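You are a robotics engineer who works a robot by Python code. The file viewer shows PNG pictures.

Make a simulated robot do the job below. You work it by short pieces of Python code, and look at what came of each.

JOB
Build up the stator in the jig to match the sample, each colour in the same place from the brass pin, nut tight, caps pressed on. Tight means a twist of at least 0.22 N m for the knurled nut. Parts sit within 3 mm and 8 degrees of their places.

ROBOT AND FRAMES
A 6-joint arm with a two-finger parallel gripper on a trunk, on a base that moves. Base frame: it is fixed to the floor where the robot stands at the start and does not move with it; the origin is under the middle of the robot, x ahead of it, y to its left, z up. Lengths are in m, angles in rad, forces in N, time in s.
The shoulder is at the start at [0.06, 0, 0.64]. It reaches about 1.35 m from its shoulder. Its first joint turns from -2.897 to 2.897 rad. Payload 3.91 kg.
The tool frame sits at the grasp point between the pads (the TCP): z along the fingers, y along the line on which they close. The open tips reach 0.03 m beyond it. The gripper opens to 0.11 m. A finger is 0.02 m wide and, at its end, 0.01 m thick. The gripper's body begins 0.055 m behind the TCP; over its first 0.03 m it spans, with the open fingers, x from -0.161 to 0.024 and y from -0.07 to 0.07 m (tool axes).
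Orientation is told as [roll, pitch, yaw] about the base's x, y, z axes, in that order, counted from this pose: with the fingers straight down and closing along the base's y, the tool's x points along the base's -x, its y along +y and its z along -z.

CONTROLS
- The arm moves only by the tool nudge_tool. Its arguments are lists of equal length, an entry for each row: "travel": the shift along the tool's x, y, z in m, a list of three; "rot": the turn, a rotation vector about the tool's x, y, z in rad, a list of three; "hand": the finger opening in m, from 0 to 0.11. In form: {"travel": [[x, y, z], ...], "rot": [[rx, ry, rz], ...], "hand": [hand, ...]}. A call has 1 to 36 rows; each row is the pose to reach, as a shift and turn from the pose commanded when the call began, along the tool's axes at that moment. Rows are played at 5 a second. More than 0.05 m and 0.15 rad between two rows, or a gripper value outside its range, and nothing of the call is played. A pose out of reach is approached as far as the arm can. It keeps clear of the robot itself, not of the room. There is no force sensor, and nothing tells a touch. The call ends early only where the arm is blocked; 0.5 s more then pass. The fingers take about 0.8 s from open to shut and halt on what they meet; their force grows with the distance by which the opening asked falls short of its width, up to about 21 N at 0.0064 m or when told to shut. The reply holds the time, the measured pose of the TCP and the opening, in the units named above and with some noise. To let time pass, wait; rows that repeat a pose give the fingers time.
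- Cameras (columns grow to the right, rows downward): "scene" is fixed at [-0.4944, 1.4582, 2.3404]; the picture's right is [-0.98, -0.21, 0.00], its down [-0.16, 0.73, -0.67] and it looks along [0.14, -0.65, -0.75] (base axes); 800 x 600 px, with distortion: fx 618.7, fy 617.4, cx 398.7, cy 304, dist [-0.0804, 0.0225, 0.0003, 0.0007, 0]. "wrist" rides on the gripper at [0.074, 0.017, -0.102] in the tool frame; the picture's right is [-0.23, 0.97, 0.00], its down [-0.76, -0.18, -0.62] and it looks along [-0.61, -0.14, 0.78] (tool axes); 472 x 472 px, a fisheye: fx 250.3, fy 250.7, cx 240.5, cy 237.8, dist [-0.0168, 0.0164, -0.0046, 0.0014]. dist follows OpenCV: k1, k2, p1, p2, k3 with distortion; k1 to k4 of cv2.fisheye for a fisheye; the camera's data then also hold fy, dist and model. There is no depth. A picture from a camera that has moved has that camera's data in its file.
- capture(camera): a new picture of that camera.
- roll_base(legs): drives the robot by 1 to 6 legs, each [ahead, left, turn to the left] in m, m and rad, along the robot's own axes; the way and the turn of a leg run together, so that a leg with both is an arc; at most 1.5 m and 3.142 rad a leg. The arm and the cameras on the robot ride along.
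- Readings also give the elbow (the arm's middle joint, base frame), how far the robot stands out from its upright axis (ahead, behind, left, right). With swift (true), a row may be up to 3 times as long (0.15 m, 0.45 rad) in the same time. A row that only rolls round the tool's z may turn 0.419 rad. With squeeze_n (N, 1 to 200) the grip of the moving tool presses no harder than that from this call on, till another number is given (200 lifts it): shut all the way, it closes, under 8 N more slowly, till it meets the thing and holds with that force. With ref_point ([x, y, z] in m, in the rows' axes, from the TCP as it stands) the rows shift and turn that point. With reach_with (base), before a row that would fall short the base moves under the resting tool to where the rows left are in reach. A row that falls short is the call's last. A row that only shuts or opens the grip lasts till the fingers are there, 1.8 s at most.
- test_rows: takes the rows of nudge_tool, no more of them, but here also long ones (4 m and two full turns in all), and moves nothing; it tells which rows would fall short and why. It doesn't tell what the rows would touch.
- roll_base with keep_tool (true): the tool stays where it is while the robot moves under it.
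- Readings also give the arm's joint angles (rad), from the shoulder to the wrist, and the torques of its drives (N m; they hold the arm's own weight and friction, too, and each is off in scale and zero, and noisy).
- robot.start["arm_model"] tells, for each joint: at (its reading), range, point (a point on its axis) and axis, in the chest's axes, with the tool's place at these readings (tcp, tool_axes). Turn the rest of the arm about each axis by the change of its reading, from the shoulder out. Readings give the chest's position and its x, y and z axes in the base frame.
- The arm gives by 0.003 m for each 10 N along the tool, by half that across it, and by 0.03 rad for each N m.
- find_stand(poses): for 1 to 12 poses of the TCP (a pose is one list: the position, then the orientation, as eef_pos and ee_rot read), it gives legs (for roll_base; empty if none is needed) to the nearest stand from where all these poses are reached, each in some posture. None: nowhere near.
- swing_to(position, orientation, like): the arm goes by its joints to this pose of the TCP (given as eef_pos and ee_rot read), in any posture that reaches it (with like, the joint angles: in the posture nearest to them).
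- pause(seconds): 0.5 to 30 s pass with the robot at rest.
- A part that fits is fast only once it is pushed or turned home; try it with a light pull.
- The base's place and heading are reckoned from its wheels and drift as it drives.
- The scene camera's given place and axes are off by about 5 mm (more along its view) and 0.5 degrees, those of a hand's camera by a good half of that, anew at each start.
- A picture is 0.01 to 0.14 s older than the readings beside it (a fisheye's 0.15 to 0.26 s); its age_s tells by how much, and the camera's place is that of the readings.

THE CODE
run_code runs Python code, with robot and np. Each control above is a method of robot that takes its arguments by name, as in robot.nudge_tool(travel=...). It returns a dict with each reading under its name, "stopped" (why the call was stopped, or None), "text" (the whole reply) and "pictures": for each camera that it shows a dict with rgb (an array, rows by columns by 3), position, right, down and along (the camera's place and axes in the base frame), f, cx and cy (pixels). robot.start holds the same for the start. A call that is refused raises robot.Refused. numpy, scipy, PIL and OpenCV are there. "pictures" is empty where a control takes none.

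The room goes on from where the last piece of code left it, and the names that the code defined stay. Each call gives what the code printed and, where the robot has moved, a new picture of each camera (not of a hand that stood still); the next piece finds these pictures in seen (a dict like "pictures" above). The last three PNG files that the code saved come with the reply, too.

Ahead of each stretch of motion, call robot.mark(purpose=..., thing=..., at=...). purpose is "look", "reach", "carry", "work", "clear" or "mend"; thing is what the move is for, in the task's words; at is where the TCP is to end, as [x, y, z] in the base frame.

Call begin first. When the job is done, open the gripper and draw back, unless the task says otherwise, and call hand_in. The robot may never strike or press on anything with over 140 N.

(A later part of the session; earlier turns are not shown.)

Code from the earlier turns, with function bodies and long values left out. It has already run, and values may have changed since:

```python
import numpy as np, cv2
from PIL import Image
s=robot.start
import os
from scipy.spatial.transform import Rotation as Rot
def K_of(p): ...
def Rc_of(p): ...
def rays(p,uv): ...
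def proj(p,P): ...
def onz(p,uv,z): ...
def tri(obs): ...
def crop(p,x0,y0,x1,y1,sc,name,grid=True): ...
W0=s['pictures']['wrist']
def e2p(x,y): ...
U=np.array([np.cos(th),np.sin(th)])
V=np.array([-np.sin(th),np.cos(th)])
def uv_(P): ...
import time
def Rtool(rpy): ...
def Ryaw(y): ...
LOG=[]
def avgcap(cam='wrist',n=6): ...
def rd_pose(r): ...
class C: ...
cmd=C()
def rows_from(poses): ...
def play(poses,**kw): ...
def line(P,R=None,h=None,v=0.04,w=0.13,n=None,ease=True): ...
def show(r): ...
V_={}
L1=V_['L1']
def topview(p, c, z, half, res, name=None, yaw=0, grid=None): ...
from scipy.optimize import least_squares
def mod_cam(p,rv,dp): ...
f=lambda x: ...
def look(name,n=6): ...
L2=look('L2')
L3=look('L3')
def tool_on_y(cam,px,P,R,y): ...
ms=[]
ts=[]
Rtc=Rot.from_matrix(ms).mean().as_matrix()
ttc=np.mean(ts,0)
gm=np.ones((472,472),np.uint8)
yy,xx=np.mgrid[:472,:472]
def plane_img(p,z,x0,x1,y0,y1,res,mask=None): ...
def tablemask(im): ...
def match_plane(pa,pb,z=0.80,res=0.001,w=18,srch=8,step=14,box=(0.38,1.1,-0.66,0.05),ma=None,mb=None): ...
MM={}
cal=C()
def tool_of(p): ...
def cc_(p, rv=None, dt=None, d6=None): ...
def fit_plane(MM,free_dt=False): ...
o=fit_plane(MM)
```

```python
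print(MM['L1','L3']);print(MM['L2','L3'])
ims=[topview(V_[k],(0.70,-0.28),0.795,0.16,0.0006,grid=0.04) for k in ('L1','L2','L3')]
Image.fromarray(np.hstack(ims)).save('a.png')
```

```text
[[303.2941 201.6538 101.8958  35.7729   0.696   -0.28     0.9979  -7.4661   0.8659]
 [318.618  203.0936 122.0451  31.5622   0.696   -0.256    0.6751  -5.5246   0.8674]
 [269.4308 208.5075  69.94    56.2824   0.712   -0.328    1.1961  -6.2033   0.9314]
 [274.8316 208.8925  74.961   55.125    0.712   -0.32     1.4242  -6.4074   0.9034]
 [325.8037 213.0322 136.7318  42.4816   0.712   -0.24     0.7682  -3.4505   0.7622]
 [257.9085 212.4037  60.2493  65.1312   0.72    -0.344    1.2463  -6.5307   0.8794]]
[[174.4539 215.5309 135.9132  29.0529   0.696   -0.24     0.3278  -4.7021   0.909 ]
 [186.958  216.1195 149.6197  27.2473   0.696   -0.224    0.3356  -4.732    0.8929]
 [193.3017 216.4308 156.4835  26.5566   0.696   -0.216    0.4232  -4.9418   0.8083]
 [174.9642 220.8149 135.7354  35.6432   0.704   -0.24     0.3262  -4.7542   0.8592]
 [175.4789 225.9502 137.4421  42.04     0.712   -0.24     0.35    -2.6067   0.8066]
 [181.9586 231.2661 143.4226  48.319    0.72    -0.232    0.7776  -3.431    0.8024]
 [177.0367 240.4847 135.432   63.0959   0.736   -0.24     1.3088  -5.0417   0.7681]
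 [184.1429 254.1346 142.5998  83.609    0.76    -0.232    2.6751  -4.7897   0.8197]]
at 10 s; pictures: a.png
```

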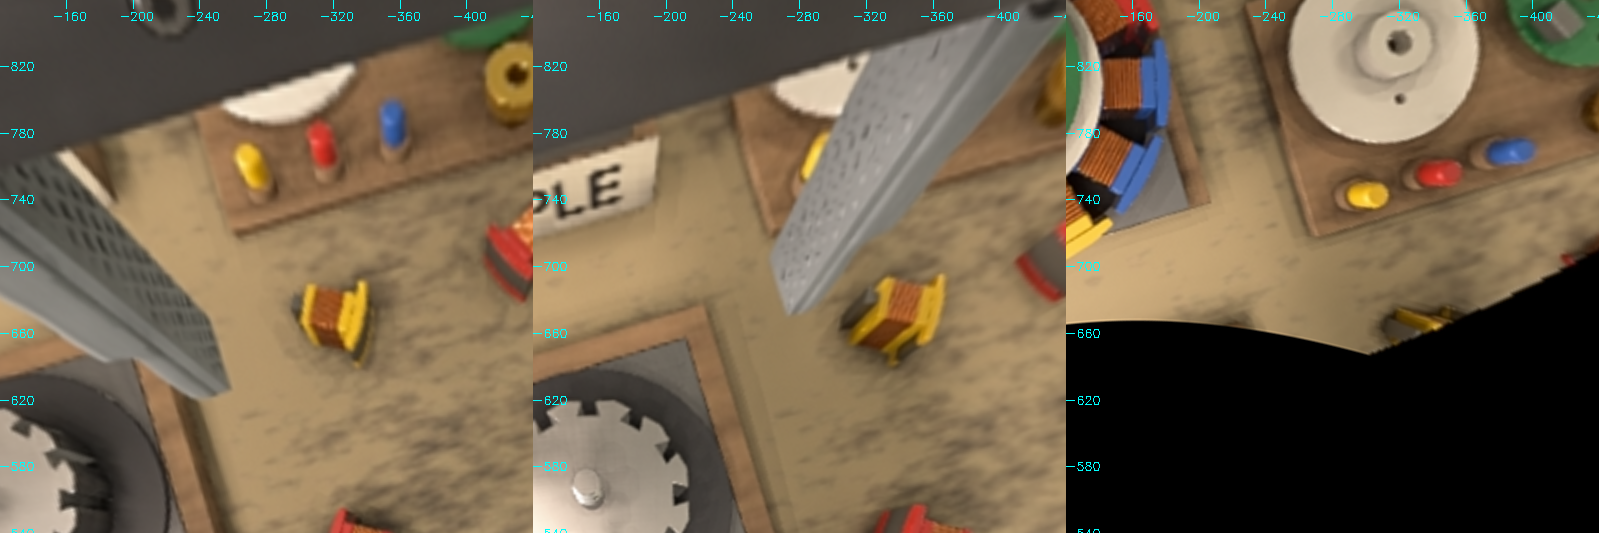

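```python
import json,glob
for f_ in sorted(glob.glob('pics/*wrist.json'))[-26:]:
    j=json.load(open(f_));im=np.array(Image.open(f_[:-4]+'png').convert('L')).astype(np.float32)[20:220,160:320]
    ref=None
    for k in('L1','L2','L3'):
        if np.linalg.norm(np.array(j['position'])-V_[k]['position'])<0.02: ref=k
    if ref: 
        g=cv2.cvtColor(V_[ref]['f32'],cv2.COLOR_RGB2GRAY)[20:220,160:320];print(f_,ref,j['position'],j['age_s'],np.round(cv2.phaseCorrelate(g,im)[0],2))
print([ (list(r['pictures'].keys()),r['robot x, y, heading'],r['chest position'],r['chest axes']) for r in LOG])
N=avgcap();g=cv2.cvtColor(L3['f32'],cv2.COLOR_RGB2GRAY)[20:220,160:320];print(cv2.phaseCorrelate(g,cv2.cvtColor(N['f32'],cv2.COLOR_RGB2GRAY)[20:220,160:320]),N['position'],N['age_s'])
```

```text
pics/017_wrist.json L1 [0.5249, -0.3842, 1.102] 0.256 [-0.02  0.  ]
pics/018_wrist.json L1 [0.5249, -0.3842, 1.102] 0.256 [ 0.   -0.01]
pics/019_wrist.json L1 [0.5249, -0.3842, 1.102] 0.256 [-0.01 -0.01]
pics/020_wrist.json L1 [0.5249, -0.3842, 1.102] 0.256 [-0.   -0.01]
pics/021_wrist.json L1 [0.5249, -0.3842, 1.102] 0.256 [-0.01  0.02]
pics/022_wrist.json L1 [0.5249, -0.3842, 1.102] 0.256 [ 0.01 -0.  ]
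pics/023_wrist.json L1 [0.5249, -0.3842, 1.102] 0.256 [-0.01 -0.  ]
pics/025_wrist.json L2 [0.5237, -0.17, 1.0478] 0.238 [-0.01  0.  ]
pics/026_wrist.json L2 [0.5237, -0.17, 1.0478] 0.238 [ 0.02 -0.01]
pics/027_wrist.json L2 [0.5237, -0.17, 1.0478] 0.238 [ 0.01 -0.02]
pics/028_wrist.json L2 [0.5237, -0.17, 1.0478] 0.238 [0.   0.01]
pics/029_wrist.json L2 [0.5237, -0.17, 1.0478] 0.238 [-0.01  0.  ]
pics/030_wrist.json L2 [0.5237, -0.17, 1.0478] 0.238 [-0.    0.01]
pics/032_wrist.json L3 [0.7483, -0.1291, 1.078] 0.237 [-0.01  0.  ]
pics/033_wrist.json L3 [0.7483, -0.1291, 1.078] 0.237 [-0.01  0.  ]
pics/034_wrist.json L3 [0.7483, -0.1291, 1.078] 0.237 [ 0.01 -0.  ]
pics/035_wrist.json L3 [0.7483, -0.1291, 1.078] 0.237 [-0.01  0.01]
pics/036_wrist.json L3 [0.7483, -0.1291, 1.078] 0.237 [0.01 0.01]
pics/037_wrist.json L3 [0.7483, -0.1291, 1.078] 0.237 [ 0.01 -0.01]
pics/038_wrist.json L3 [0.7483, -0.1291, 1.078] 0.237 [-0.    0.01]
[([], [0.0713, -0.2259, 0.007], [0.1321, -0.2273, 0.6404], [[1.0, 0.003, -0.0017], [-0.003, 1.0, 0.0019], [0.0017, -0.0019, 1.0]]), ([], [0.0712, -0.2258, 0.007], [0.1337, -0.2267, 0.6391], [[1.0, 0.0031, -0.0021], [-0.0031, 1.0, 0.0004], [0.0021, -0.0004, 1.0]]), ([], [0.0712, -0.2258, 0.007], [0.1336, -0.2263, 0.6392], [[1.0, 0.003, -0.002], [-0.003, 1.0, -0.0002], [0.002, 0.0002, 1.0]]), ([], [0.0712, -0.2258, 0.007], [0.1345, -0.2252, 0.6393], [[1.0, 0.0031, -0.0039], [-0.0031, 1.0, -0.0004], [0.0039, 0.0005, 1.0]])]
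((-0.0038646055538720248, 0.0028618423308586216), 1.0023790906667709) [ 0.7483 -0.1291  1.078 ] 0.237
at 10 s; pictures: none, as the robot has not moved
```

```python
r=robot.pause(seconds=0.5);LOG.append(r);show(r);print(r['chest position'],r['chest axes'])
N=look('L3b');print(N['position'],N['along'],N['right'],L3['position'],L3['along'],L3['right'],N['age_s'])
print(cv2.phaseCorrelate(g,cv2.cvtColor(N['f32'],cv2.COLOR_RGB2GRAY)[20:220,160:320]))
```

```text
t 10.2 P [0.8239, -0.1223, 0.9744] rot [0.002, -0.001, 0.3] open 0.1101 stop None dP(mm) [-1.1  2.7 -0.6]
  q [-0.147, 0.171, 0.0, 1.545, 0.002, 1.421, -0.152] tau [-1.13, -32.39, -2.0, -21.22, 0.34, -0.3, 0.0]
[0.1346, -0.2252, 0.6393] [[1.0, 0.0031, -0.0038], [-0.0031, 1.0, -0.0004], [0.0038, 0.0004, 1.0]]
L3b cam-in-read [ 0.0738  0.0161 -0.1031] cam-in-cmd [ 0.0742  0.0188 -0.1025] [-0.608  -0.1396  0.7815] [-0.2268  0.9739 -0.0025]
[ 0.7486 -0.129   1.0775] [ 0.6222  0.0463 -0.7815] [-0.0712  0.9975  0.0025] [ 0.7483 -0.1291  1.078 ] [ 0.6215  0.0461 -0.7821] [-0.071   0.9975  0.0024] 0.246
((-0.9172770926121103, -5.197751107106484), 0.9090039992332458)
at 10 s; pictures: scene, wrist
```

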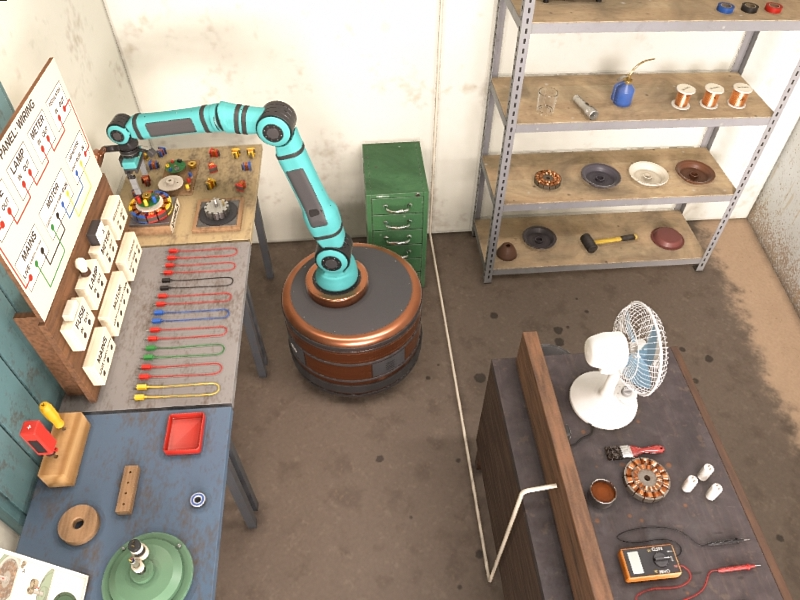

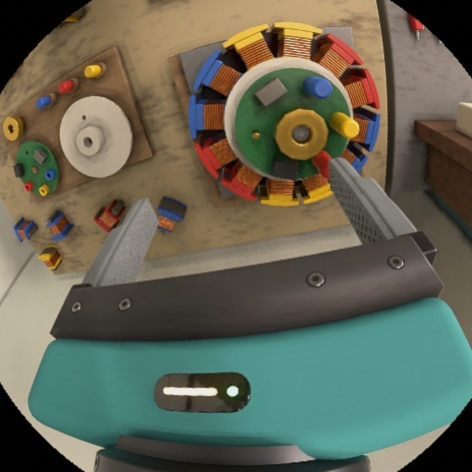

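```python
L3b=V_['L3b']=avgcap(n=16)|{k:V_['L3b'][k] for k in('rd','cP','cR','h')}
crop(L3b,180,10,330,130,8,'a.png');crop(L3b,0,185,200,285,7,'b.png');crop(L2,0,100,160,260,7,'c.png');
```

```text
at 10 s; pictures: a.png, b.png, c.png
```

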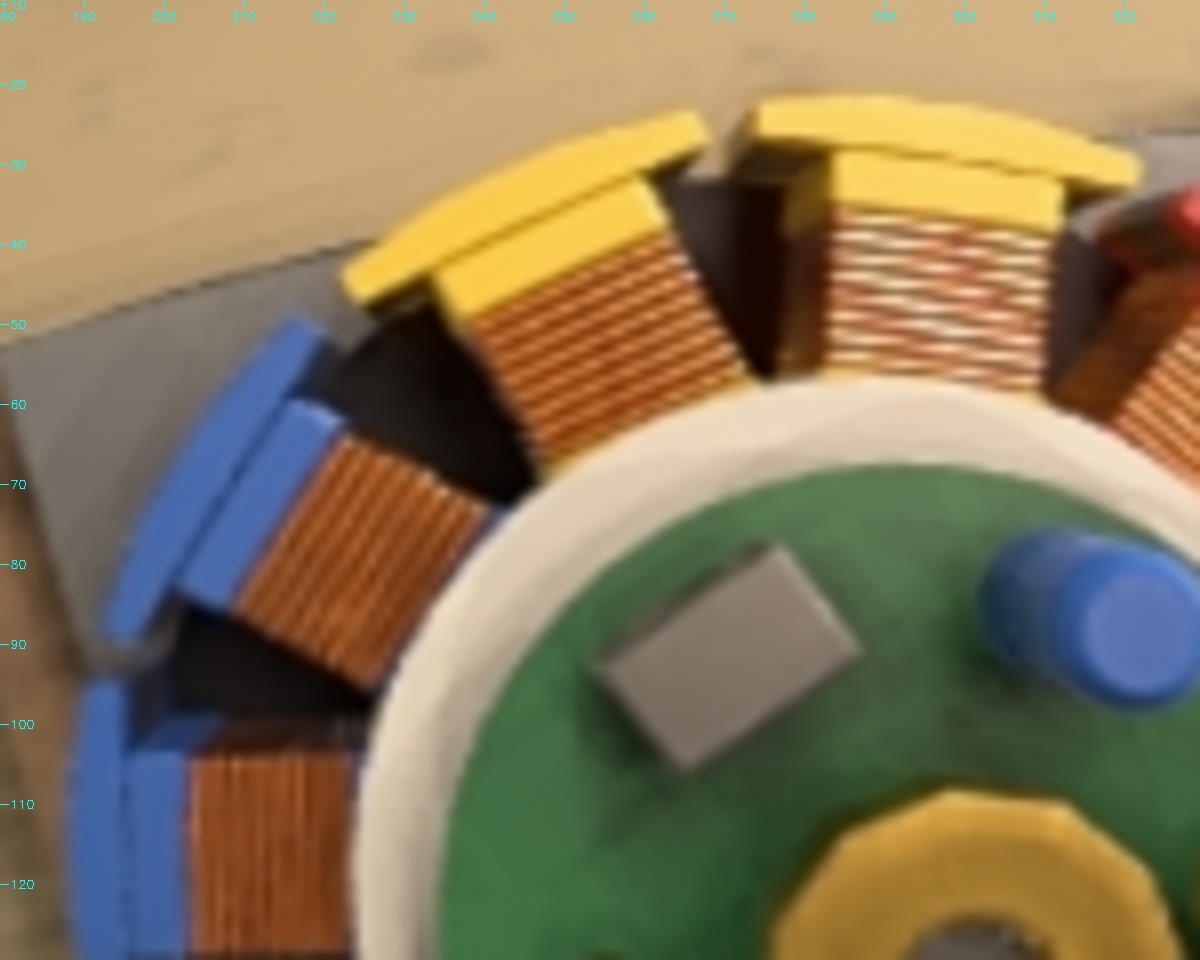

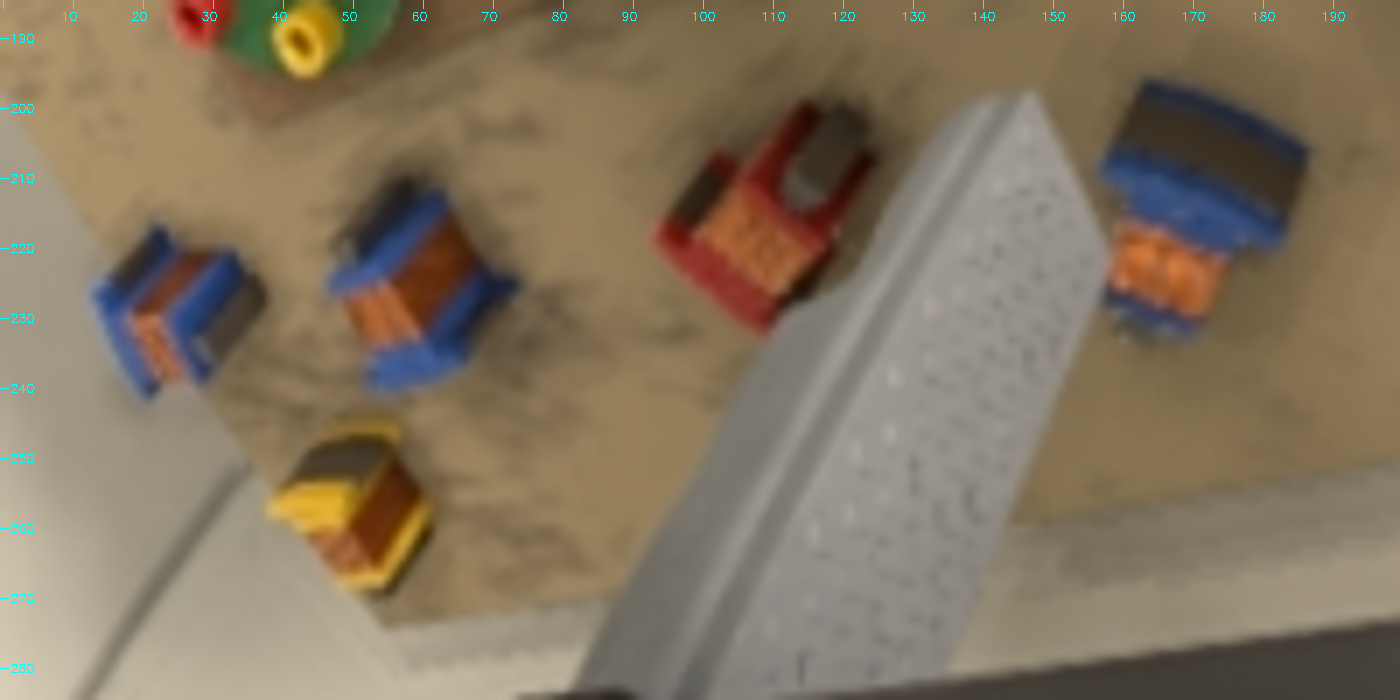

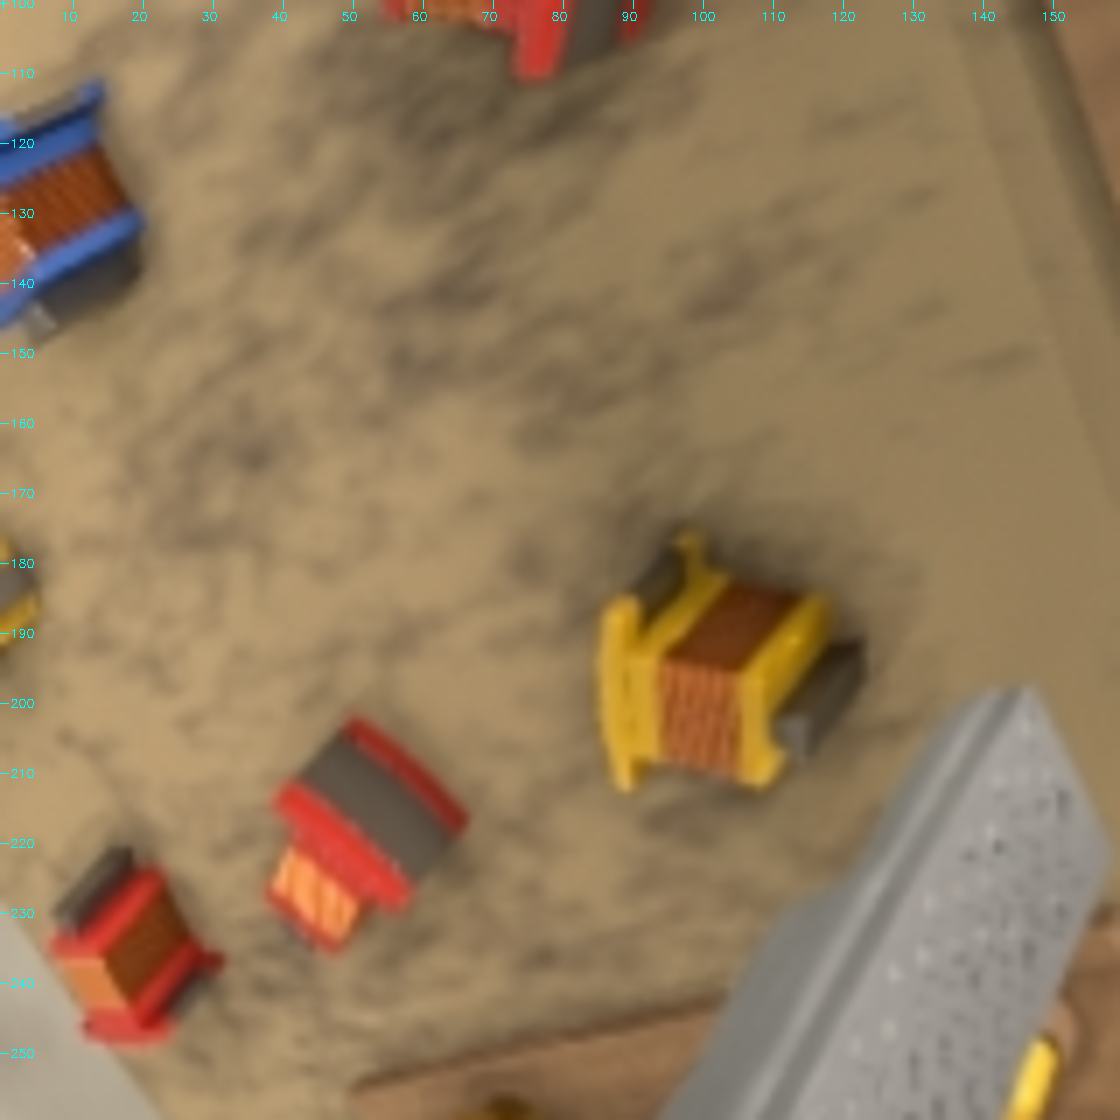

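```python
DIM=dict(H=32.,f1=4.,w1=20.5,f2=26.,W=10.7,Ws=18.,s0=32.,s1=29.5,dl=7.,dn=3.,dw=4.5,dh=30.,pt=4.5,pb=4.)
def coil_parts(D):
    def rect(a,b,w): return np.array([(a,-w),(b,-w),(b,w),(a,w)])
    H=D['H'];ys=np.linspace(-D['Ws'],D['Ws'],5)
    shoe=np.array([(D['f2'],-D['Ws']+0.4)]+[(D['s0']-(D['s0']-D['s1'])*(y/D['Ws'])**2,y) for y in ys]+[(D['f2'],D['Ws']-0.4)])
    dove=np.array([(-D['dl'],-D['dw']),(0,-D['dn']),(0,D['dn']),(-D['dl'],D['dw'])])
    # (x-range, [(poly,z0,z1,class)])
    return [((-D['dl'],0),[(dove,0,D['dh'],'s')]),((0,D['f1']),[(rect(0,D['f1'],D['W']),0,H,'p')]),((D['f1'],D['w1']),[(rect(D['f1'],D['w1'],D['W']),0,H,'c')]),
            ((D['w1'],D['f2']),[(rect(D['w1'],D['f2'],D['W']),0,H,'p')]),((D['f2'],D['s0']),[(shoe,0,D['pb'],'p'),(shoe,D['pb'],H-D['pt'],'s'),(shoe,H-D['pt'],H,'p')])]
def coil_faces(D,cam_local):
    parts=coil_parts(D);cx=cam_local[0]
    order=sorted(range(5),key=lambda i:-max(parts[i][0][0]-cx,cx-parts[i][0][1]))
    F=[]
    for i in order:
        for j,(pl,z0,z1,cl) in enumerate(parts[i][1]):
            n=len(pl)
            for k in range(n):
                a,b=pl[k],pl[(k+1)%n];nr=np.array([b[1]-a[1],a[0]-b[0]])
                if nr@(cam_local[:2]-a)>0: F.append(((i,j,k if n==4 or k in(0,n-2,n-1) else 1),cl,np.array([[*a,z0],[*b,z0],[*b,z1],[*a,z1]])))
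            if cam_local[2]>z1: F.append(((i,j,'t'),cl,np.c_[pl,np.full(n,z1)]))
    return F
def subdiv(Q,n=3):
    t=np.arange(n)[None,:,None]/n;return (Q[:,None]*(1-t)+np.roll(Q,-1,0)[:,None]*t).reshape(-1,3)
def Rz(a): return Rot.from_rotvec([0,0,a]).as_matrix()
def coil_polys(p,O,R,D):
    cl=R.T@(p['position']-O)*1000;F=coil_faces(D,cl);Q=[subdiv(f[2]) for f in F]
    uv=proj(p,O+np.vstack(Q)@R.T/1000);out=[];i=0
    for f,q in zip(F,Q): out.append((f[0],f[1],uv[i:i+len(q)]));i+=len(q)
    return out
def draw_polys(p,polys,box,sc,base=None):
    x0,y0,x1,y1=box;a=crop(p,x0,y0,x1,y1,sc,'/tmp/x.png',grid=False) if base is None else base
    lab=np.zeros(a.shape[:2],np.uint8)
    for i,(id_,c,uv) in enumerate(polys): cv2.fillPoly(lab,[np.round(((uv-[x0,y0]+.5)*sc-.5)*16).astype(np.int32)],i%250+1,shift=4)
    e=(lab!=np.roll(lab,1,0))|(lab!=np.roll(lab,1,1));a=a.copy();a[e]=(0,255,0);return a
def coverage(polys,box,ids,ss=6,blur=0.7):
    x0,y0,x1,y1=box;w,h=x1-x0,y1-y0;lab=np.zeros((h*ss,w*ss),np.uint8)
    for id_,c,uv in polys:
        q=(uv-[x0,y0]+.5)*ss-.5
        cv2.fillPoly(lab,[np.round(q*64).astype(np.int32)],ids.setdefault(id_,len(ids)+1),shift=6)
    n=len(ids)+1;idx=(np.arange(h*ss)//ss)[:,None]*w+(np.arange(w*ss)//ss)[None,:]
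    Wt=np.bincount((idx*n+lab).ravel(),minlength=h*w*n).reshape(h,w,n).astype(np.float32)/ss/ss
    return cv2.GaussianBlur(Wt,(0,0),blur).reshape(h,w,n)
def bbox(polys,m=5):
    u=np.vstack([q[2] for q in polys]);return (max(0,int(u[:,0].min()-m)),max(0,int(u[:,1].min()-m)),min(472,int(u[:,0].max()+m+1)),min(472,int(u[:,1].max()+m+1)))
def feat(I):
    I=I.astype(np.float32);s_=I.sum(-1,keepdims=True)+40
    return np.concatenate([I/s_*400,np.sqrt(s_)*2.5],-1)
def photo_res(p,polys,box,ids,mask,blur=0.7):
    x0,y0,x1,y1=box;Wt=coverage(polys,box,ids,blur=blur);A=Wt[mask];h,w=mask.shape;yy,xx=np.nonzero(mask)
    A=np.c_[A,A[:,:1]*(xx[:,None]/w-.5),A[:,:1]*(yy[:,None]/h-.5)].astype(np.float64)
    I=p['f32'][y0:y1,x0:x1][mask];c=np.linalg.solve(A.T@A+1e-3*np.eye(A.shape[1]),A.T@I)
    return (feat(np.clip(A@c,0,300))-feat(I)).ravel()
def band(polys,box,valid=None,m=4):
    Wt=coverage(polys,box,{},ss=2);mk=cv2.dilate((Wt[...,0]<0.5).astype(np.uint8),cv2.getStructuringElement(cv2.MORPH_ELLIPSE,(2*m+1,2*m+1)))>0
    if valid is not None: mk&=valid[box[1]:box[3],box[0]:box[2]]>0
    return mk
def gn(fun,x,steps,it=8,c=8.,prior=None,verbose=False):
    x=np.array(x,float);steps=np.array(steps,float);cost=lambda r,x:np.sum(2*c*c*(np.sqrt(1+(r/c)**2)-1))+(0 if prior is None else np.sum(prior(x)**2))
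    r=fun(x);c0=cost(r,x);lam=1e-3
    for _ in range(it):
        J=np.stack([(fun(x+e)-fun(x-e))/2 for e in np.diag(steps)],1);w=1/np.sqrt(1+(r/c)**2)
        Hh=J.T@(J*w[:,None]);g=J.T@(w*r)
        if prior is not None:
            Jp=np.stack([(prior(x+e)-prior(x-e))/2 for e in np.diag(steps)],1);Hh=Hh+Jp.T@Jp;g=g+Jp.T@prior(x)
        d=-np.linalg.solve(Hh+lam*np.diag(np.diag(Hh))+1e-6*np.eye(len(x)),g)*steps;best=None
        for a in(1,2,4,.4):
            rn=fun(x+a*d);cn=cost(rn,x+a*d)
            if cn<c0 and(best is None or cn<best[0]):best=(cn,a,rn)
        if best is None:break
        x=x+best[1]*d;gain=c0-best[0];c0,r=best[0],best[2]
        if np.abs(best[1]*d/steps).max()<0.08:break
    return x,np.sqrt(c0/len(r))
def fit_coil(views,x0,D=None,zt=None,valids=None,rounds=2):
    D=DIM if D is None else D;zt=cal.zt if zt is None else zt;x=np.array(x0,float)
    for rd in range(rounds):
        pl=lambda p,x:coil_polys(p,np.array([x[0],x[1],zt]),Rz(x[2]),D)
        boxes=[bbox(pl(p,x)) for p in views];masks=[band(pl(p,x),b,gm if valids is None else valids[i]) for i,(p,b) in enumerate(zip(views,boxes))];idss=[{} for p in views]
        x,e=gn(lambda x:np.concatenate([photo_res(p,pl(p,x),b,i,m) for p,b,m,i in zip(views,boxes,masks,idss)]),x,[2e-4,2e-4,0.012])
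    return x,e
def init_coil(p,inner,shoe):
    a,b=onz(p,[inner,shoe],cal.zt+DIM['H']/1000);d=b-a;an=np.arctan2(d[1],d[0]);m=(a+b)/2-0.0155*np.array([np.cos(an),np.sin(an),0]);return np.array([m[0],m[1],an])
def sheet(items,name,size=300,cols=4):
    ims=[]
    for p,polys in items:
        b=bbox(polys);sc=max(2,int(size/max(b[2]-b[0],b[3]-b[1])));a=draw_polys(p,polys,b,sc)[:size,:size];z=np.zeros((size,size,3),np.uint8);z[:a.shape[0],:a.shape[1]]=a;ims.append(z)
    while len(ims)%cols: ims.append(np.zeros((size,size,3),np.uint8))
    Image.fromarray(np.vstack([np.hstack(ims[i:i+cols]) for i in range(0,len(ims),cols)])).save(name)
cal.zt=0.799;cal.rv=np.zeros(3)
def lagged(p,d): q=dict(p);q['position']=p['position']+np.array(d);return q
L1l=lagged(L1,-0.004*np.array([.54,.80,-.25]));L2l=lagged(L2,-0.004*np.array([0,.97,-.25]))
INI={'R4':(L1l,(268.5,76.5),(294.5,85)),'B3':(L1l,(163,111),(155,89)),'Y4':(L1l,(95.5,118),(81,127.5)),'Y3':(L1l,(114,165),(98,171)),'R3':(L1l,(186,215.5),(203,201)),'Y2':(L1l,(289.5,186),(268.5,184)),
'R2':(L2l,(11,235),(18,247)),'B4':(L3b,(164,230),(170,215)),'R1':(L3b,(112,214),(101,225)),'B2':(L3b,(51,224),(59,238)),'B1':(L3b,(25,232),(17,233)),'Y1':(L3b,(51,267),(44,256))}
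CO={};items=[]
t0=time.time()
for k,(p,a,b) in INI.items():
    x0=init_coil(p,a,b);x,e=fit_coil([p],x0);CO[k]=x;print(k,x[:2],np.degrees(x[2]).round(1),round(e,2),'init',np.degrees(x0[2]).round(),uv_(np.r_[x[:2]+0.011*np.array([np.cos(x[2]),np.sin(x[2])]),0])[:2])
    items.append((p,coil_polys(p,np.r_[x[:2],cal.zt],Rz(x[2]),DIM)))
sheet(items,'a.png');print(time.time()-t0)
```

```text
R4 [ 0.5265 -0.3593] 77.1 4.69 init 79.0 [ 0.3997 -0.4915]
B3 [ 0.5699 -0.4659] -156.3 4.8 init -161.0 [ 0.3925 -0.6169]
Y4 [ 0.5705 -0.5525] -66.0 4.24 init -68.0 [ 0.3792 -0.7094]
Y3 [ 0.6364 -0.5349] -77.5 4.37 init -74.0 [ 0.4451 -0.7125]
R3 [ 0.7063 -0.4465] 133.6 4.53 init 135.0 [ 0.5345 -0.6283]
Y2 [ 0.6588 -0.3151] -102.4 4.23 init -90.0 [ 0.5281 -0.5081]
R2 [ 0.7176 -0.5314] 4.3 5.19 init 6.0 [ 0.5353 -0.7251]
B4 [ 0.9393 -0.2144] 154.9 5.12 init 156.0 [ 0.8232 -0.4795]
R1 [ 0.9182 -0.2822] -44.8 4.55 init -50.0 [ 0.7959 -0.555 ]
B2 [ 0.9381 -0.4046] 13.7 5.42 init 11.0 [ 0.784  -0.6687]
B1 [ 0.9658 -0.4761] -92.9 4.87 init -82.0 [ 0.7741 -0.7548]
Y1 [ 1.0401 -0.4535] -171.0 5.53 init -172.0 [ 0.8447 -0.7436]
3.152022123336792
at 10 s; pictures: x.png, a.png
```

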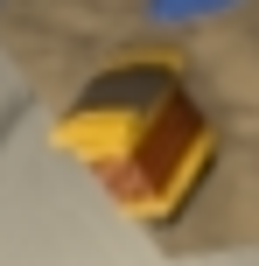

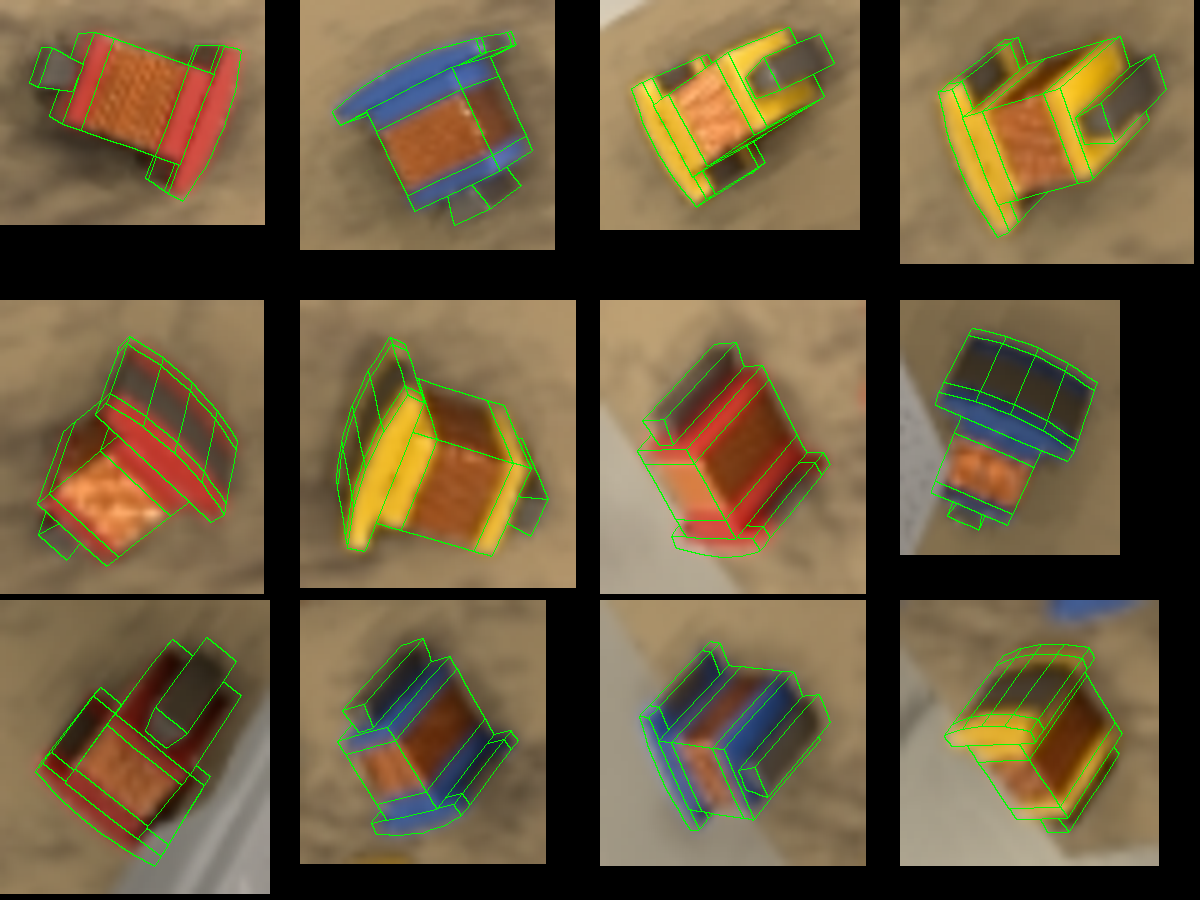

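```python
def draw_polys(p,polys,box,sc,base=None):
    x0,y0,x1,y1=box;a=np.array(Image.fromarray(p['rgb'][y0:y1,x0:x1]).resize(((x1-x0)*sc,(y1-y0)*sc),Image.BICUBIC)) if base is None else base
    lab=np.zeros(a.shape[:2],np.uint8)
    for i,(id_,c,uv) in enumerate(polys): cv2.fillPoly(lab,[np.round(((uv-[x0,y0]+.5)*sc-.5)*16).astype(np.int32)],i%250+1,shift=4)
    e=(lab!=np.roll(lab,1,0))|(lab!=np.roll(lab,1,1));a=a.copy();a[e]=(a[e]*0.4+np.array((0,255,0))*.6).astype(np.uint8);return a
def fit_dims(obs,keys,D,it=6):
    # obs: list of (pic, pose, valid)
    def un(x):
        d=dict(D);d.update(zip(keys,x[:len(keys)]));return d,x[len(keys):].reshape(-1,3)
    pl=lambda p,q,d:coil_polys(p,np.array([q[0],q[1],cal.zt]),Rz(q[2]),d)
    boxes=[bbox(pl(p,q,D)) for p,q,v in obs];masks=[band(pl(p,q,D),b,v) for (p,q,v),b in zip(obs,boxes)];idss=[{} for o_ in obs]
    cache={}
    def fun(x):
        d,Q=un(x);out=[]
        for i,((p,_,v),q) in enumerate(zip(obs,Q)):
            key=(i,tuple(x[:len(keys)]),tuple(q))
            if key not in cache: cache[key]=photo_res(p,pl(p,q,d),boxes[i],idss[i],masks[i])
            out.append(cache[key])
        return np.concatenate(out)
    x0=np.r_[[D[k] for k in keys],np.ravel([q for p,q,v in obs])]
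    x,e=gn(fun,x0,[0.25]*len(keys)+[2e-4,2e-4,0.012]*len(obs),it=it,prior=lambda x:(x[:len(keys)]-x0[:len(keys)])*3)
    return *un(x),e
DIM['dh']=27.
D2,Q,e=fit_dims([(INI[k][0],CO[k],gm) for k in CO if k not in('R1','B4')],list(DIM),DIM,it=10);print({k:round(v,1) for k,v in D2.items()},e)
# ---- paths
def Rq(q): return Rtool([0,q[4],q[3]])
def smooth_path(wps,rad=0.45,N=60):
    W=[np.array(w,float) for w in wps];pts_=[W[0]]
    def seg(a,b): return [a+(b-a)*t for t in np.linspace(0,1,N)[1:]]
    cur=W[0]
    for i in range(1,len(W)-1):
        la=max(np.linalg.norm((W[i]-W[i-1])[:3]),1e-6);lb=max(np.linalg.norm((W[i+1]-W[i])[:3]),1e-6);c=min(0.05,rad*la,rad*lb)
        a=W[i]+(W[i-1]-W[i])*c/la;b=W[i]+(W[i+1]-W[i])*c/lb
        pts_+=seg(cur,a);pts_+=[(1-t)**2*a+2*t*(1-t)*W[i]+t*t*b for t in np.linspace(0,1,N)[1:]];cur=b
    pts_+=seg(cur,W[-1]);return np.array(pts_)
def timed(wps,v=0.044,w=0.14,head=(0.3,0.65),tail=(0.7,0.4,0.17,0.04,0.004),hv=0.025):
    Q=smooth_path(wps);d=np.diff(Q,axis=0)
    c=np.max([np.linalg.norm(d[:,:3],axis=1)/v,np.hypot(d[:,3],d[:,4])/w,np.abs(d[:,5])/hv],0)+1e-9;S=np.r_[0,np.cumsum(c)]
    st=list(head)+[1.]*int(max(0,np.ceil(S[-1]-sum(head)-sum(tail))))+list(tail)
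    while sum(st)-max(st)>=S[-1] and len(st)>3: st.pop(int(np.argmax(st)))
    ss=np.cumsum(st)/sum(st)*S[-1]
    return np.stack([np.interp(ss,S,Q[:,j]) for j in range(6)],1),Q
def boxpts(xr,yr,zr,n=4): return np.stack(np.meshgrid(np.linspace(*xr,n),np.linspace(*yr,n),np.linspace(*zr,n)),-1).reshape(-1,3)
bx=subdiv(np.array([(-0.132,0,-0.055),(-0.162,0,-0.076),(-0.123,0,-0.130),(-0.095,0,-0.11)]),5)
GP={'box':np.vstack([bx+[0,y,0] for y in(-0.024,-0.012,0,0.012,0.024)]),
    'cam':np.array([0.074,0.017,-0.102])+boxpts((-0.016,0.016),(-0.016,0.016),(-0.03,0.003),3)@Rtc.T,
    'body':boxpts((-0.026,0.026),(-0.07,0.07),(-0.125,-0.055),5),'wrist':boxpts((-0.045,0.045),(-0.045,0.045),(-0.25,-0.135),3)}
def fingers(h): return np.vstack([boxpts((-0.01,0.01),(sg*h/2,sg*(h/2+0.01)),(-0.0,0.03),3) for sg in(1,-1)]+[boxpts((-0.01,0.01),(sg*h/2,sg*(h/2+0.016)),(-0.055,0.0),3) for sg in(1,-1)])
thw=np.radians(16.7);NW=np.array([np.cos(thw),np.sin(thw)])
WALL=min(onz(L3b,[(57,274),(150,259.5),(250,245.5),(350,226)],0.799)[:,:2]@NW);print('wall',onz(L3b,[(57,274),(150,259.5),(250,245.5),(350,226)],0.799)[:,:2]@NW)
OBS={'sample ring':(0.790,-0.086,0.083,0.895),'sample top':(0.790,-0.086,0.047,0.942),'sign1':(0.70,-0.165,0.02,0.85),'sign2':(0.69,-0.11,0.05,0.85),'stud':(0.553,-0.160,0.008,0.891),'pin':(0.5255,-0.168,0.003,0.878),'hub':(0.553,-0.160,0.046,0.852),
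 'white':(0.822,-0.298,0.051,0.835),'green':(0.852,-0.405,0.047,0.845),'nut':(0.785,-0.425,0.02,0.84),'capY':(0.742,-0.282,0.008,0.84),'capR':(0.755,-0.321,0.008,0.84),'capB':(0.767,-0.360,0.008,0.84)}
def ctr(x,d=0.011): return x[:2]+d*np.array([np.cos(x[2]),np.sin(x[2])])
for k,x in CO.items(): OBS[k]=(*ctr(x,0.014),0.025,0.832)
def clear(Q,skip=(),top=4,pr=True):
    res={}
    for q in Q:
        R=Rq(q)
        for nm,G in list(GP.items())+[('fing',fingers(q[5]))]:
            X=q[:3]+G@R.T
            ds={'wall':WALL-(X[:,:2]@NW).max(),'side':(X[:,:2]@V).min()+0.99,'table':X[:,2].min()-cal.zt,'panel':np.max([0.66-X[:,:2]@U,-0.18-X[:,:2]@V],0).min()}
            for k,(x,y,r_,zt) in OBS.items():
                if k in skip and nm=='fing':continue
                a=np.hypot(X[:,0]-x,X[:,1]-y)-r_;b=X[:,2]-zt;ds[k]=np.where((a>0)&(b>0),np.hypot(a,b),np.maximum(a,b)).min()
            for k,d in ds.items(): res[nm,k]=min(res.get((nm,k),9),d)
    o=sorted(res.items(),key=lambda t:t[1])[:top]
    if pr: print('clear',[(k,round(d*1000)) for k,d in o])
    return o
cmd.q=np.array([0.825,-0.125,0.975,0.3,0,0.11])
def go(wps,skip=(),dry=False,minc=0.002,kw={},**k):
    T,Q=timed([cmd.q]+list(wps),**k);o=clear(Q[::6],skip)
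    if dry: print(len(T),'rows');return T
    assert o[0][1]>minc,o
    r=play([(q[:3],Rq(q),q[5]) for q in T],**kw);cmd.q=T[-1].copy();show(r);return r
clear([cmd.q])
x=CO['Y2'];g_=ctr(x,0.011)
T=go([[0.76,-0.22,0.985,-0.35,0,0.085],[*g_,0.885,x[2],0,0.05]],dry=True)
```

```text
{'H': np.float64(28.8), 'f1': np.float64(5.6), 'w1': np.float64(20.5), 'f2': np.float64(26.2), 'W': np.float64(10.2), 'Ws': np.float64(17.3), 's0': np.float64(32.7), 's1': np.float64(30.5), 'dl': np.float64(6.8), 'dn': np.float64(1.9), 'dw': np.float64(5.1), 'dh': np.float64(27.2), 'pt': np.float64(5.7), 'pb': np.float64(8.3)} 3.8287642731348708
wall [0.9068 0.9085 0.9141 0.9109]
clear [(('box', 'wall'), -10), (('fing', 'sample top'), 3), (('fing', 'sample ring'), 50), (('body', 'sample top'), 88)]
clear [(('box', 'wall'), -10), (('fing', 'sample top'), 3), (('fing', 'Y2'), 27), (('fing', 'capY'), 41)]
20 rows
at 10 s; pictures: none, as the robot has not moved
```

```python
DIM.update({k:float(v) for k,v in D2.items()});DIM.update(H=29.5,dn=3.,dh=26.)
robot.mark(purpose='reach',thing='yellow coil',at=[*g_,0.846])
r=go([[0.76,-0.22,0.985,-0.35,0,0.085],[*g_,0.885,x[2],0,0.05]],minc=-0.011)
A1=look('A1',10);crop(A1,150,100,330,270,6,'a.png');
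```

```text
clear [(('box', 'wall'), -10), (('fing', 'sample top'), 3), (('fing', 'Y2'), 27), (('fing', 'capY'), 41)]
t 14.8 P [0.654, -0.3238, 0.8848] rot [0.0, -0.001, -1.79] open 0.0502 stop None dP(mm) [-2.5  2.  -0.2]
  q [0.188, -0.079, 0.0, 1.997, 0.0, 1.222, 1.604] tau [-0.82, -17.93, -1.7, -19.59, -0.02, -0.24, -0.13]
A1 cam-in-read [ 0.0736  0.0196 -0.1035] cam-in-cmd [ 0.0751  0.017  -0.1032] [-0.6055 -0.1424  0.783 ] [-0.2287  0.9735  0.0002]
at 15 s; pictures: scene, wrist, a.png
```

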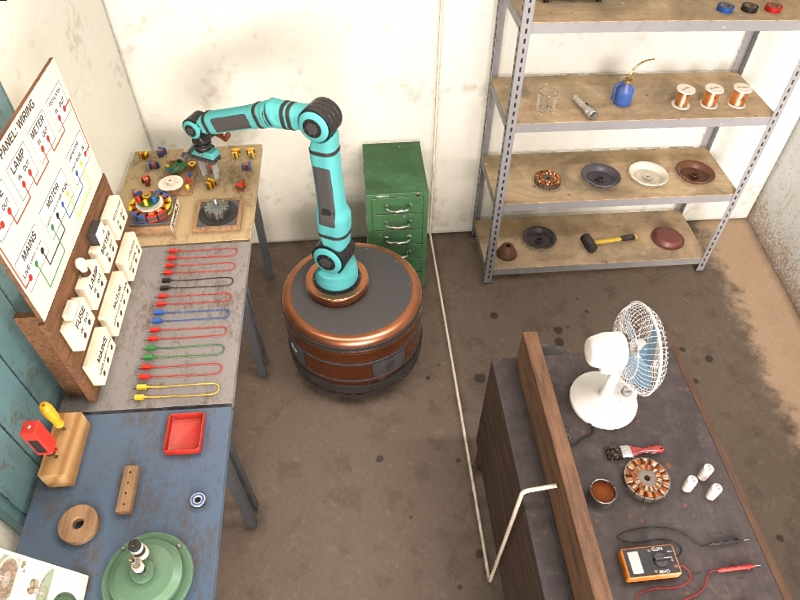

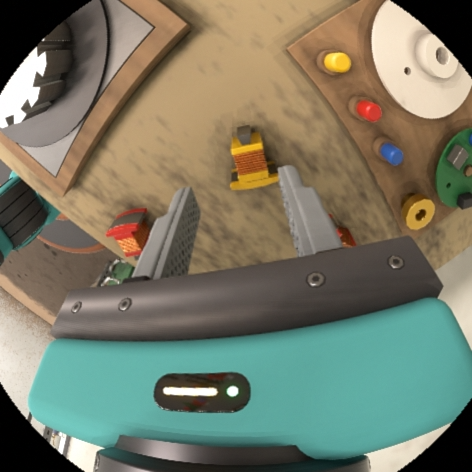

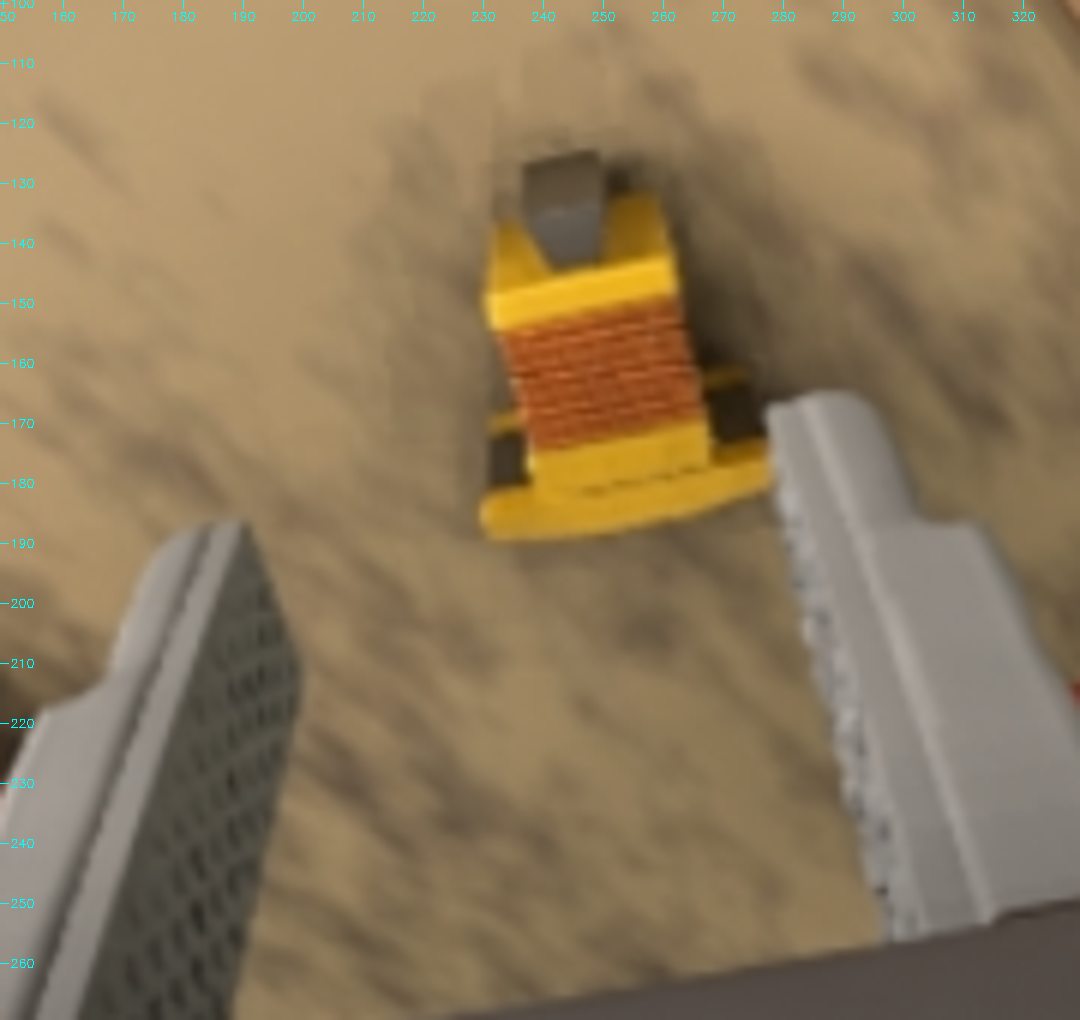

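```python
ttc=np.array([0.0744,0.0174,-0.1024])
def toolcam(rv=None,dt=None):
    rv=cal.rv if rv is None else rv;dt=cal.dt if dt is None else dt
    q={k:W0[k] for k in('f','fy','cx','cy','dist','model')};Rn=Rot.from_rotvec(rv).as_matrix()@Rtc;q['right'],q['down'],q['along']=Rn.T;q['position']=ttc+dt;return q
def grip_mask(h,m=3):
    g=np.ones((472,472),np.uint8)
    cv2.fillPoly(g,[np.array([(0,472),(0,330),(45,330),(66,280),(145,272),(360,240),(422,226),(445,245),(472,290),(472,472)])],0)
    tc=toolcam()
    for sg in(1,-1):
        for X in(boxpts((-0.01,0.01),(sg*h/2,sg*(h/2+0.0105)),(0.0,0.03),4),boxpts((-0.0105,0.0105),(sg*h/2,sg*(h/2+0.015)),(-0.055,0.014),4)):
            cv2.fillPoly(g,[cv2.convexHull(np.round(proj(tc,X)).astype(np.int32))],0)
    g=cv2.erode(g,np.ones((2*m+1,2*m+1)));g[np.hypot(xx-240.5,yy-237.8)>262]=0;return g
ims=[]
for p,h,cs in [(A1,0.0502,[(190,198),(283,172)]),(L3b,0.1101,[(148,208),(335,172)])]:
    for c in cs:
        b=(c[0]-20,c[1]-22,c[0]+20,c[1]+22);a=crop(p,*b,10,'/tmp/x.png')
        for sg in(1,-1):
            for u in proj(toolcam(),[(0.01,sg*h/2,0.03),(-0.01,sg*h/2,0.03),(0.01,sg*h/2,0.02),(0.01,sg*(h/2+0.01),0.03)]): cv2.circle(a,tuple(np.round((u-b[:2]+.5)*10).astype(int)),3,(255,0,0),-1)
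        ims.append(a)
Image.fromarray(np.hstack(ims)).save('a.png')
mk=grip_mask(0.0502);Image.fromarray((A1['rgb']*(0.5+0.5*mk[...,None])).astype(np.uint8)).save('b.png')
V_['L1']['lag']=np.array([.54,.80,-.25]);V_['L2']['lag']=np.array([0,.97,-.25])
MM={}
for a,b in [('L1','L2'),('L1','L3b'),('L2','L3b'),('A1','L1'),('A1','L2'),('A1','L3b')]:
    pa=L1l if a=='L1' else L2l if a=='L2' else V_[a];pb=L1l if b=='L1' else L2l if b=='L2' else V_[b]
    m=match_plane(pa,pb,z=0.799,w=12,step=8,ma=mk if a=='A1' else None);MM[a,b]=m;print(a,b,len(m),m[:,6:8].mean(0),m[:,6:8].std(0))
```

```text
L1 L2 310 [2.3012 2.6263] [0.5294 1.1054]
L1 L3b 5 [1.1794 1.7603] [1.4815 1.1287]
L2 L3b 3 [0.376  0.2026] [0.0362 0.8608]
A1 L1 1 [ 2.3872 -1.9115] [0. 0.]
code25:27: RuntimeWarning: Mean of empty slice.
  m=match_plane(pa,pb,z=0.799,w=12,step=8,ma=mk if a=='A1' else None);MM[a,b]=m;print(a,b,len(m),m[:,6:8].mean(0),m[:,6:8].std(0))
numpy/_core/_methods.py:136: RuntimeWarning: invalid value encountered in divide
  ret = um.true_divide(
numpy/_core/_methods.py:222: RuntimeWarning: Degrees of freedom <= 0 for slice
  ret = _var(a, axis=axis, dtype=dtype, out=out, ddof=ddof,
numpy/_core/_methods.py:180: RuntimeWarning: invalid value encountered in divide
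  arrmean = um.true_divide(arrmean, div, out=arrmean,
numpy/_core/_methods.py:211: RuntimeWarning: invalid value encountered in divide
  ret = um.true_divide(
A1 L2 0 [nan nan] [nan nan]
A1 L3b 0 [nan nan] [nan nan]
at 15 s; pictures: x.png, a.png, b.png
```

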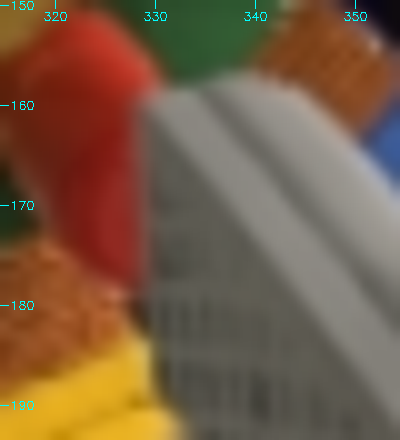

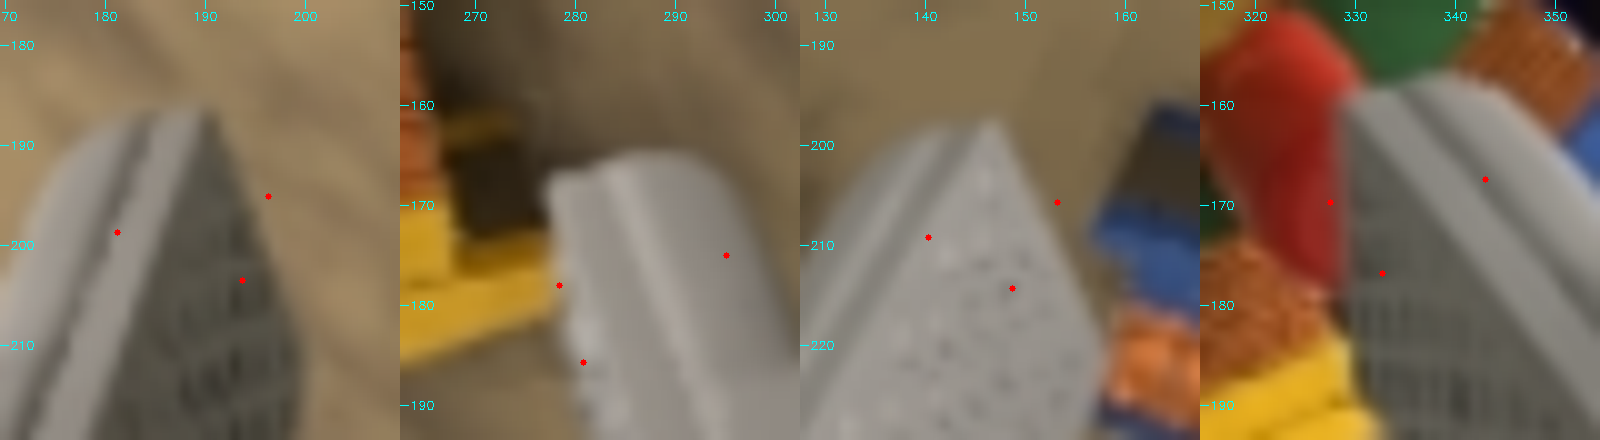

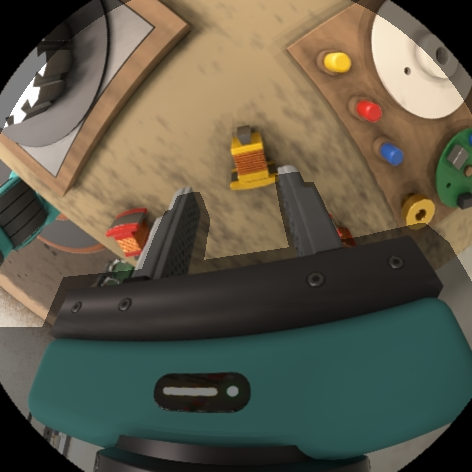

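```python
import warnings;warnings.filterwarnings('ignore')
FP=np.array([(0.01,-0.0251,0.03),(-0.01,-0.0251,0.03),(0.01,0.0251,0.03),(0.01,-0.05505,0.03),(-0.01,-0.05505,0.03),(0.01,0.05505,0.03),(-0.01,0.05505,0.03)])
FU=np.array([(190.7,186.2),(199.8,211),(277.2,166.8),(147,197.3),(157.7,221),(328.3,159.8),(329,184.5)])
o=least_squares(lambda x:np.r_[(proj(toolcam(x[:3],x[3:]),FP)-FU).ravel()/0.5,x[:3]/0.005,x[3:]/0.004],np.zeros(6));print(o.x,o.fun*.5)
dt0=o.x[3:];rv0=o.x[:3]
def pic(k,rv=None,dt=None,lag=None):
    p=V_[k];q=cc_(p,rv,dt)
    if 'lag' in p: q['position']=q['position']-p['lag']*(p.get('lagv',0.004) if lag is None else lag)
    return q
cal.rv,cal.dt=rv0,dt0
mk=grip_mask(0.0502)
for zt in(0.799,0.795):
  for a,b in [('L1','L2'),('L1','L3b'),('L2','L3b'),('A1','L1'),('A1','L2'),('A1','L3b')]:
    m=match_plane(pic(a),pic(b),z=zt,w=12,step=8,srch=14,ma=mk if a=='A1' else None);MM[a,b]=m;print(zt,a,b,len(m),np.median(m[:,6:8],0),m[:,6:8].std(0))
ims=[topview(pic(k),(0.66,-0.33),0.797,0.14,0.0005,grid=0.04) for k in ('L1','A1')]
Image.fromarray(np.hstack(ims)).save('a.png')
```

```text
[-0.004  -0.0095 -0.0009 -0.0075 -0.0004  0.003 ] [ 0.02   -1.5893  1.3363  1.379  -0.8758 -0.7075 -0.6428 -0.9109  0.9799  0.8992 -0.8368 -2.1885  0.1955  3.4389 -0.4034 -0.9527 -0.0937 -0.94
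 -0.0552  0.3741]
0.799 L1 L2 296 [1.5293 5.5825] [0.8768 1.8291]
0.799 L1 L3b 1 [3.5186 3.2447] [0. 0.]
0.799 L2 L3b 6 [2.926  0.4627] [1.706 4.238]
0.799 A1 L1 97 [-1.3422 -0.3296] [0.9568 0.6981]
0.799 A1 L2 97 [0.5573 2.8784] [0.98   2.1544]
0.799 A1 L3b 4 [3.6332 2.8428] [0.4338 0.6124]
0.795 L1 L2 321 [1.7758 2.1782] [0.7418 1.6336]
0.795 L1 L3b 2 [0.2186 0.5673] [0.3    0.8364]
0.795 L2 L3b 3 [-0.5988  0.2489] [0.0354 0.4454]
0.795 A1 L1 109 [1.2392 1.812 ] [0.7524 0.5019]
0.795 A1 L2 99 [3.4729 1.6827] [1.1025 2.3105]
0.795 A1 L3b 5 [2.6697 0.8307] [0.3525 0.5226]
at 15 s; pictures: a.png
```

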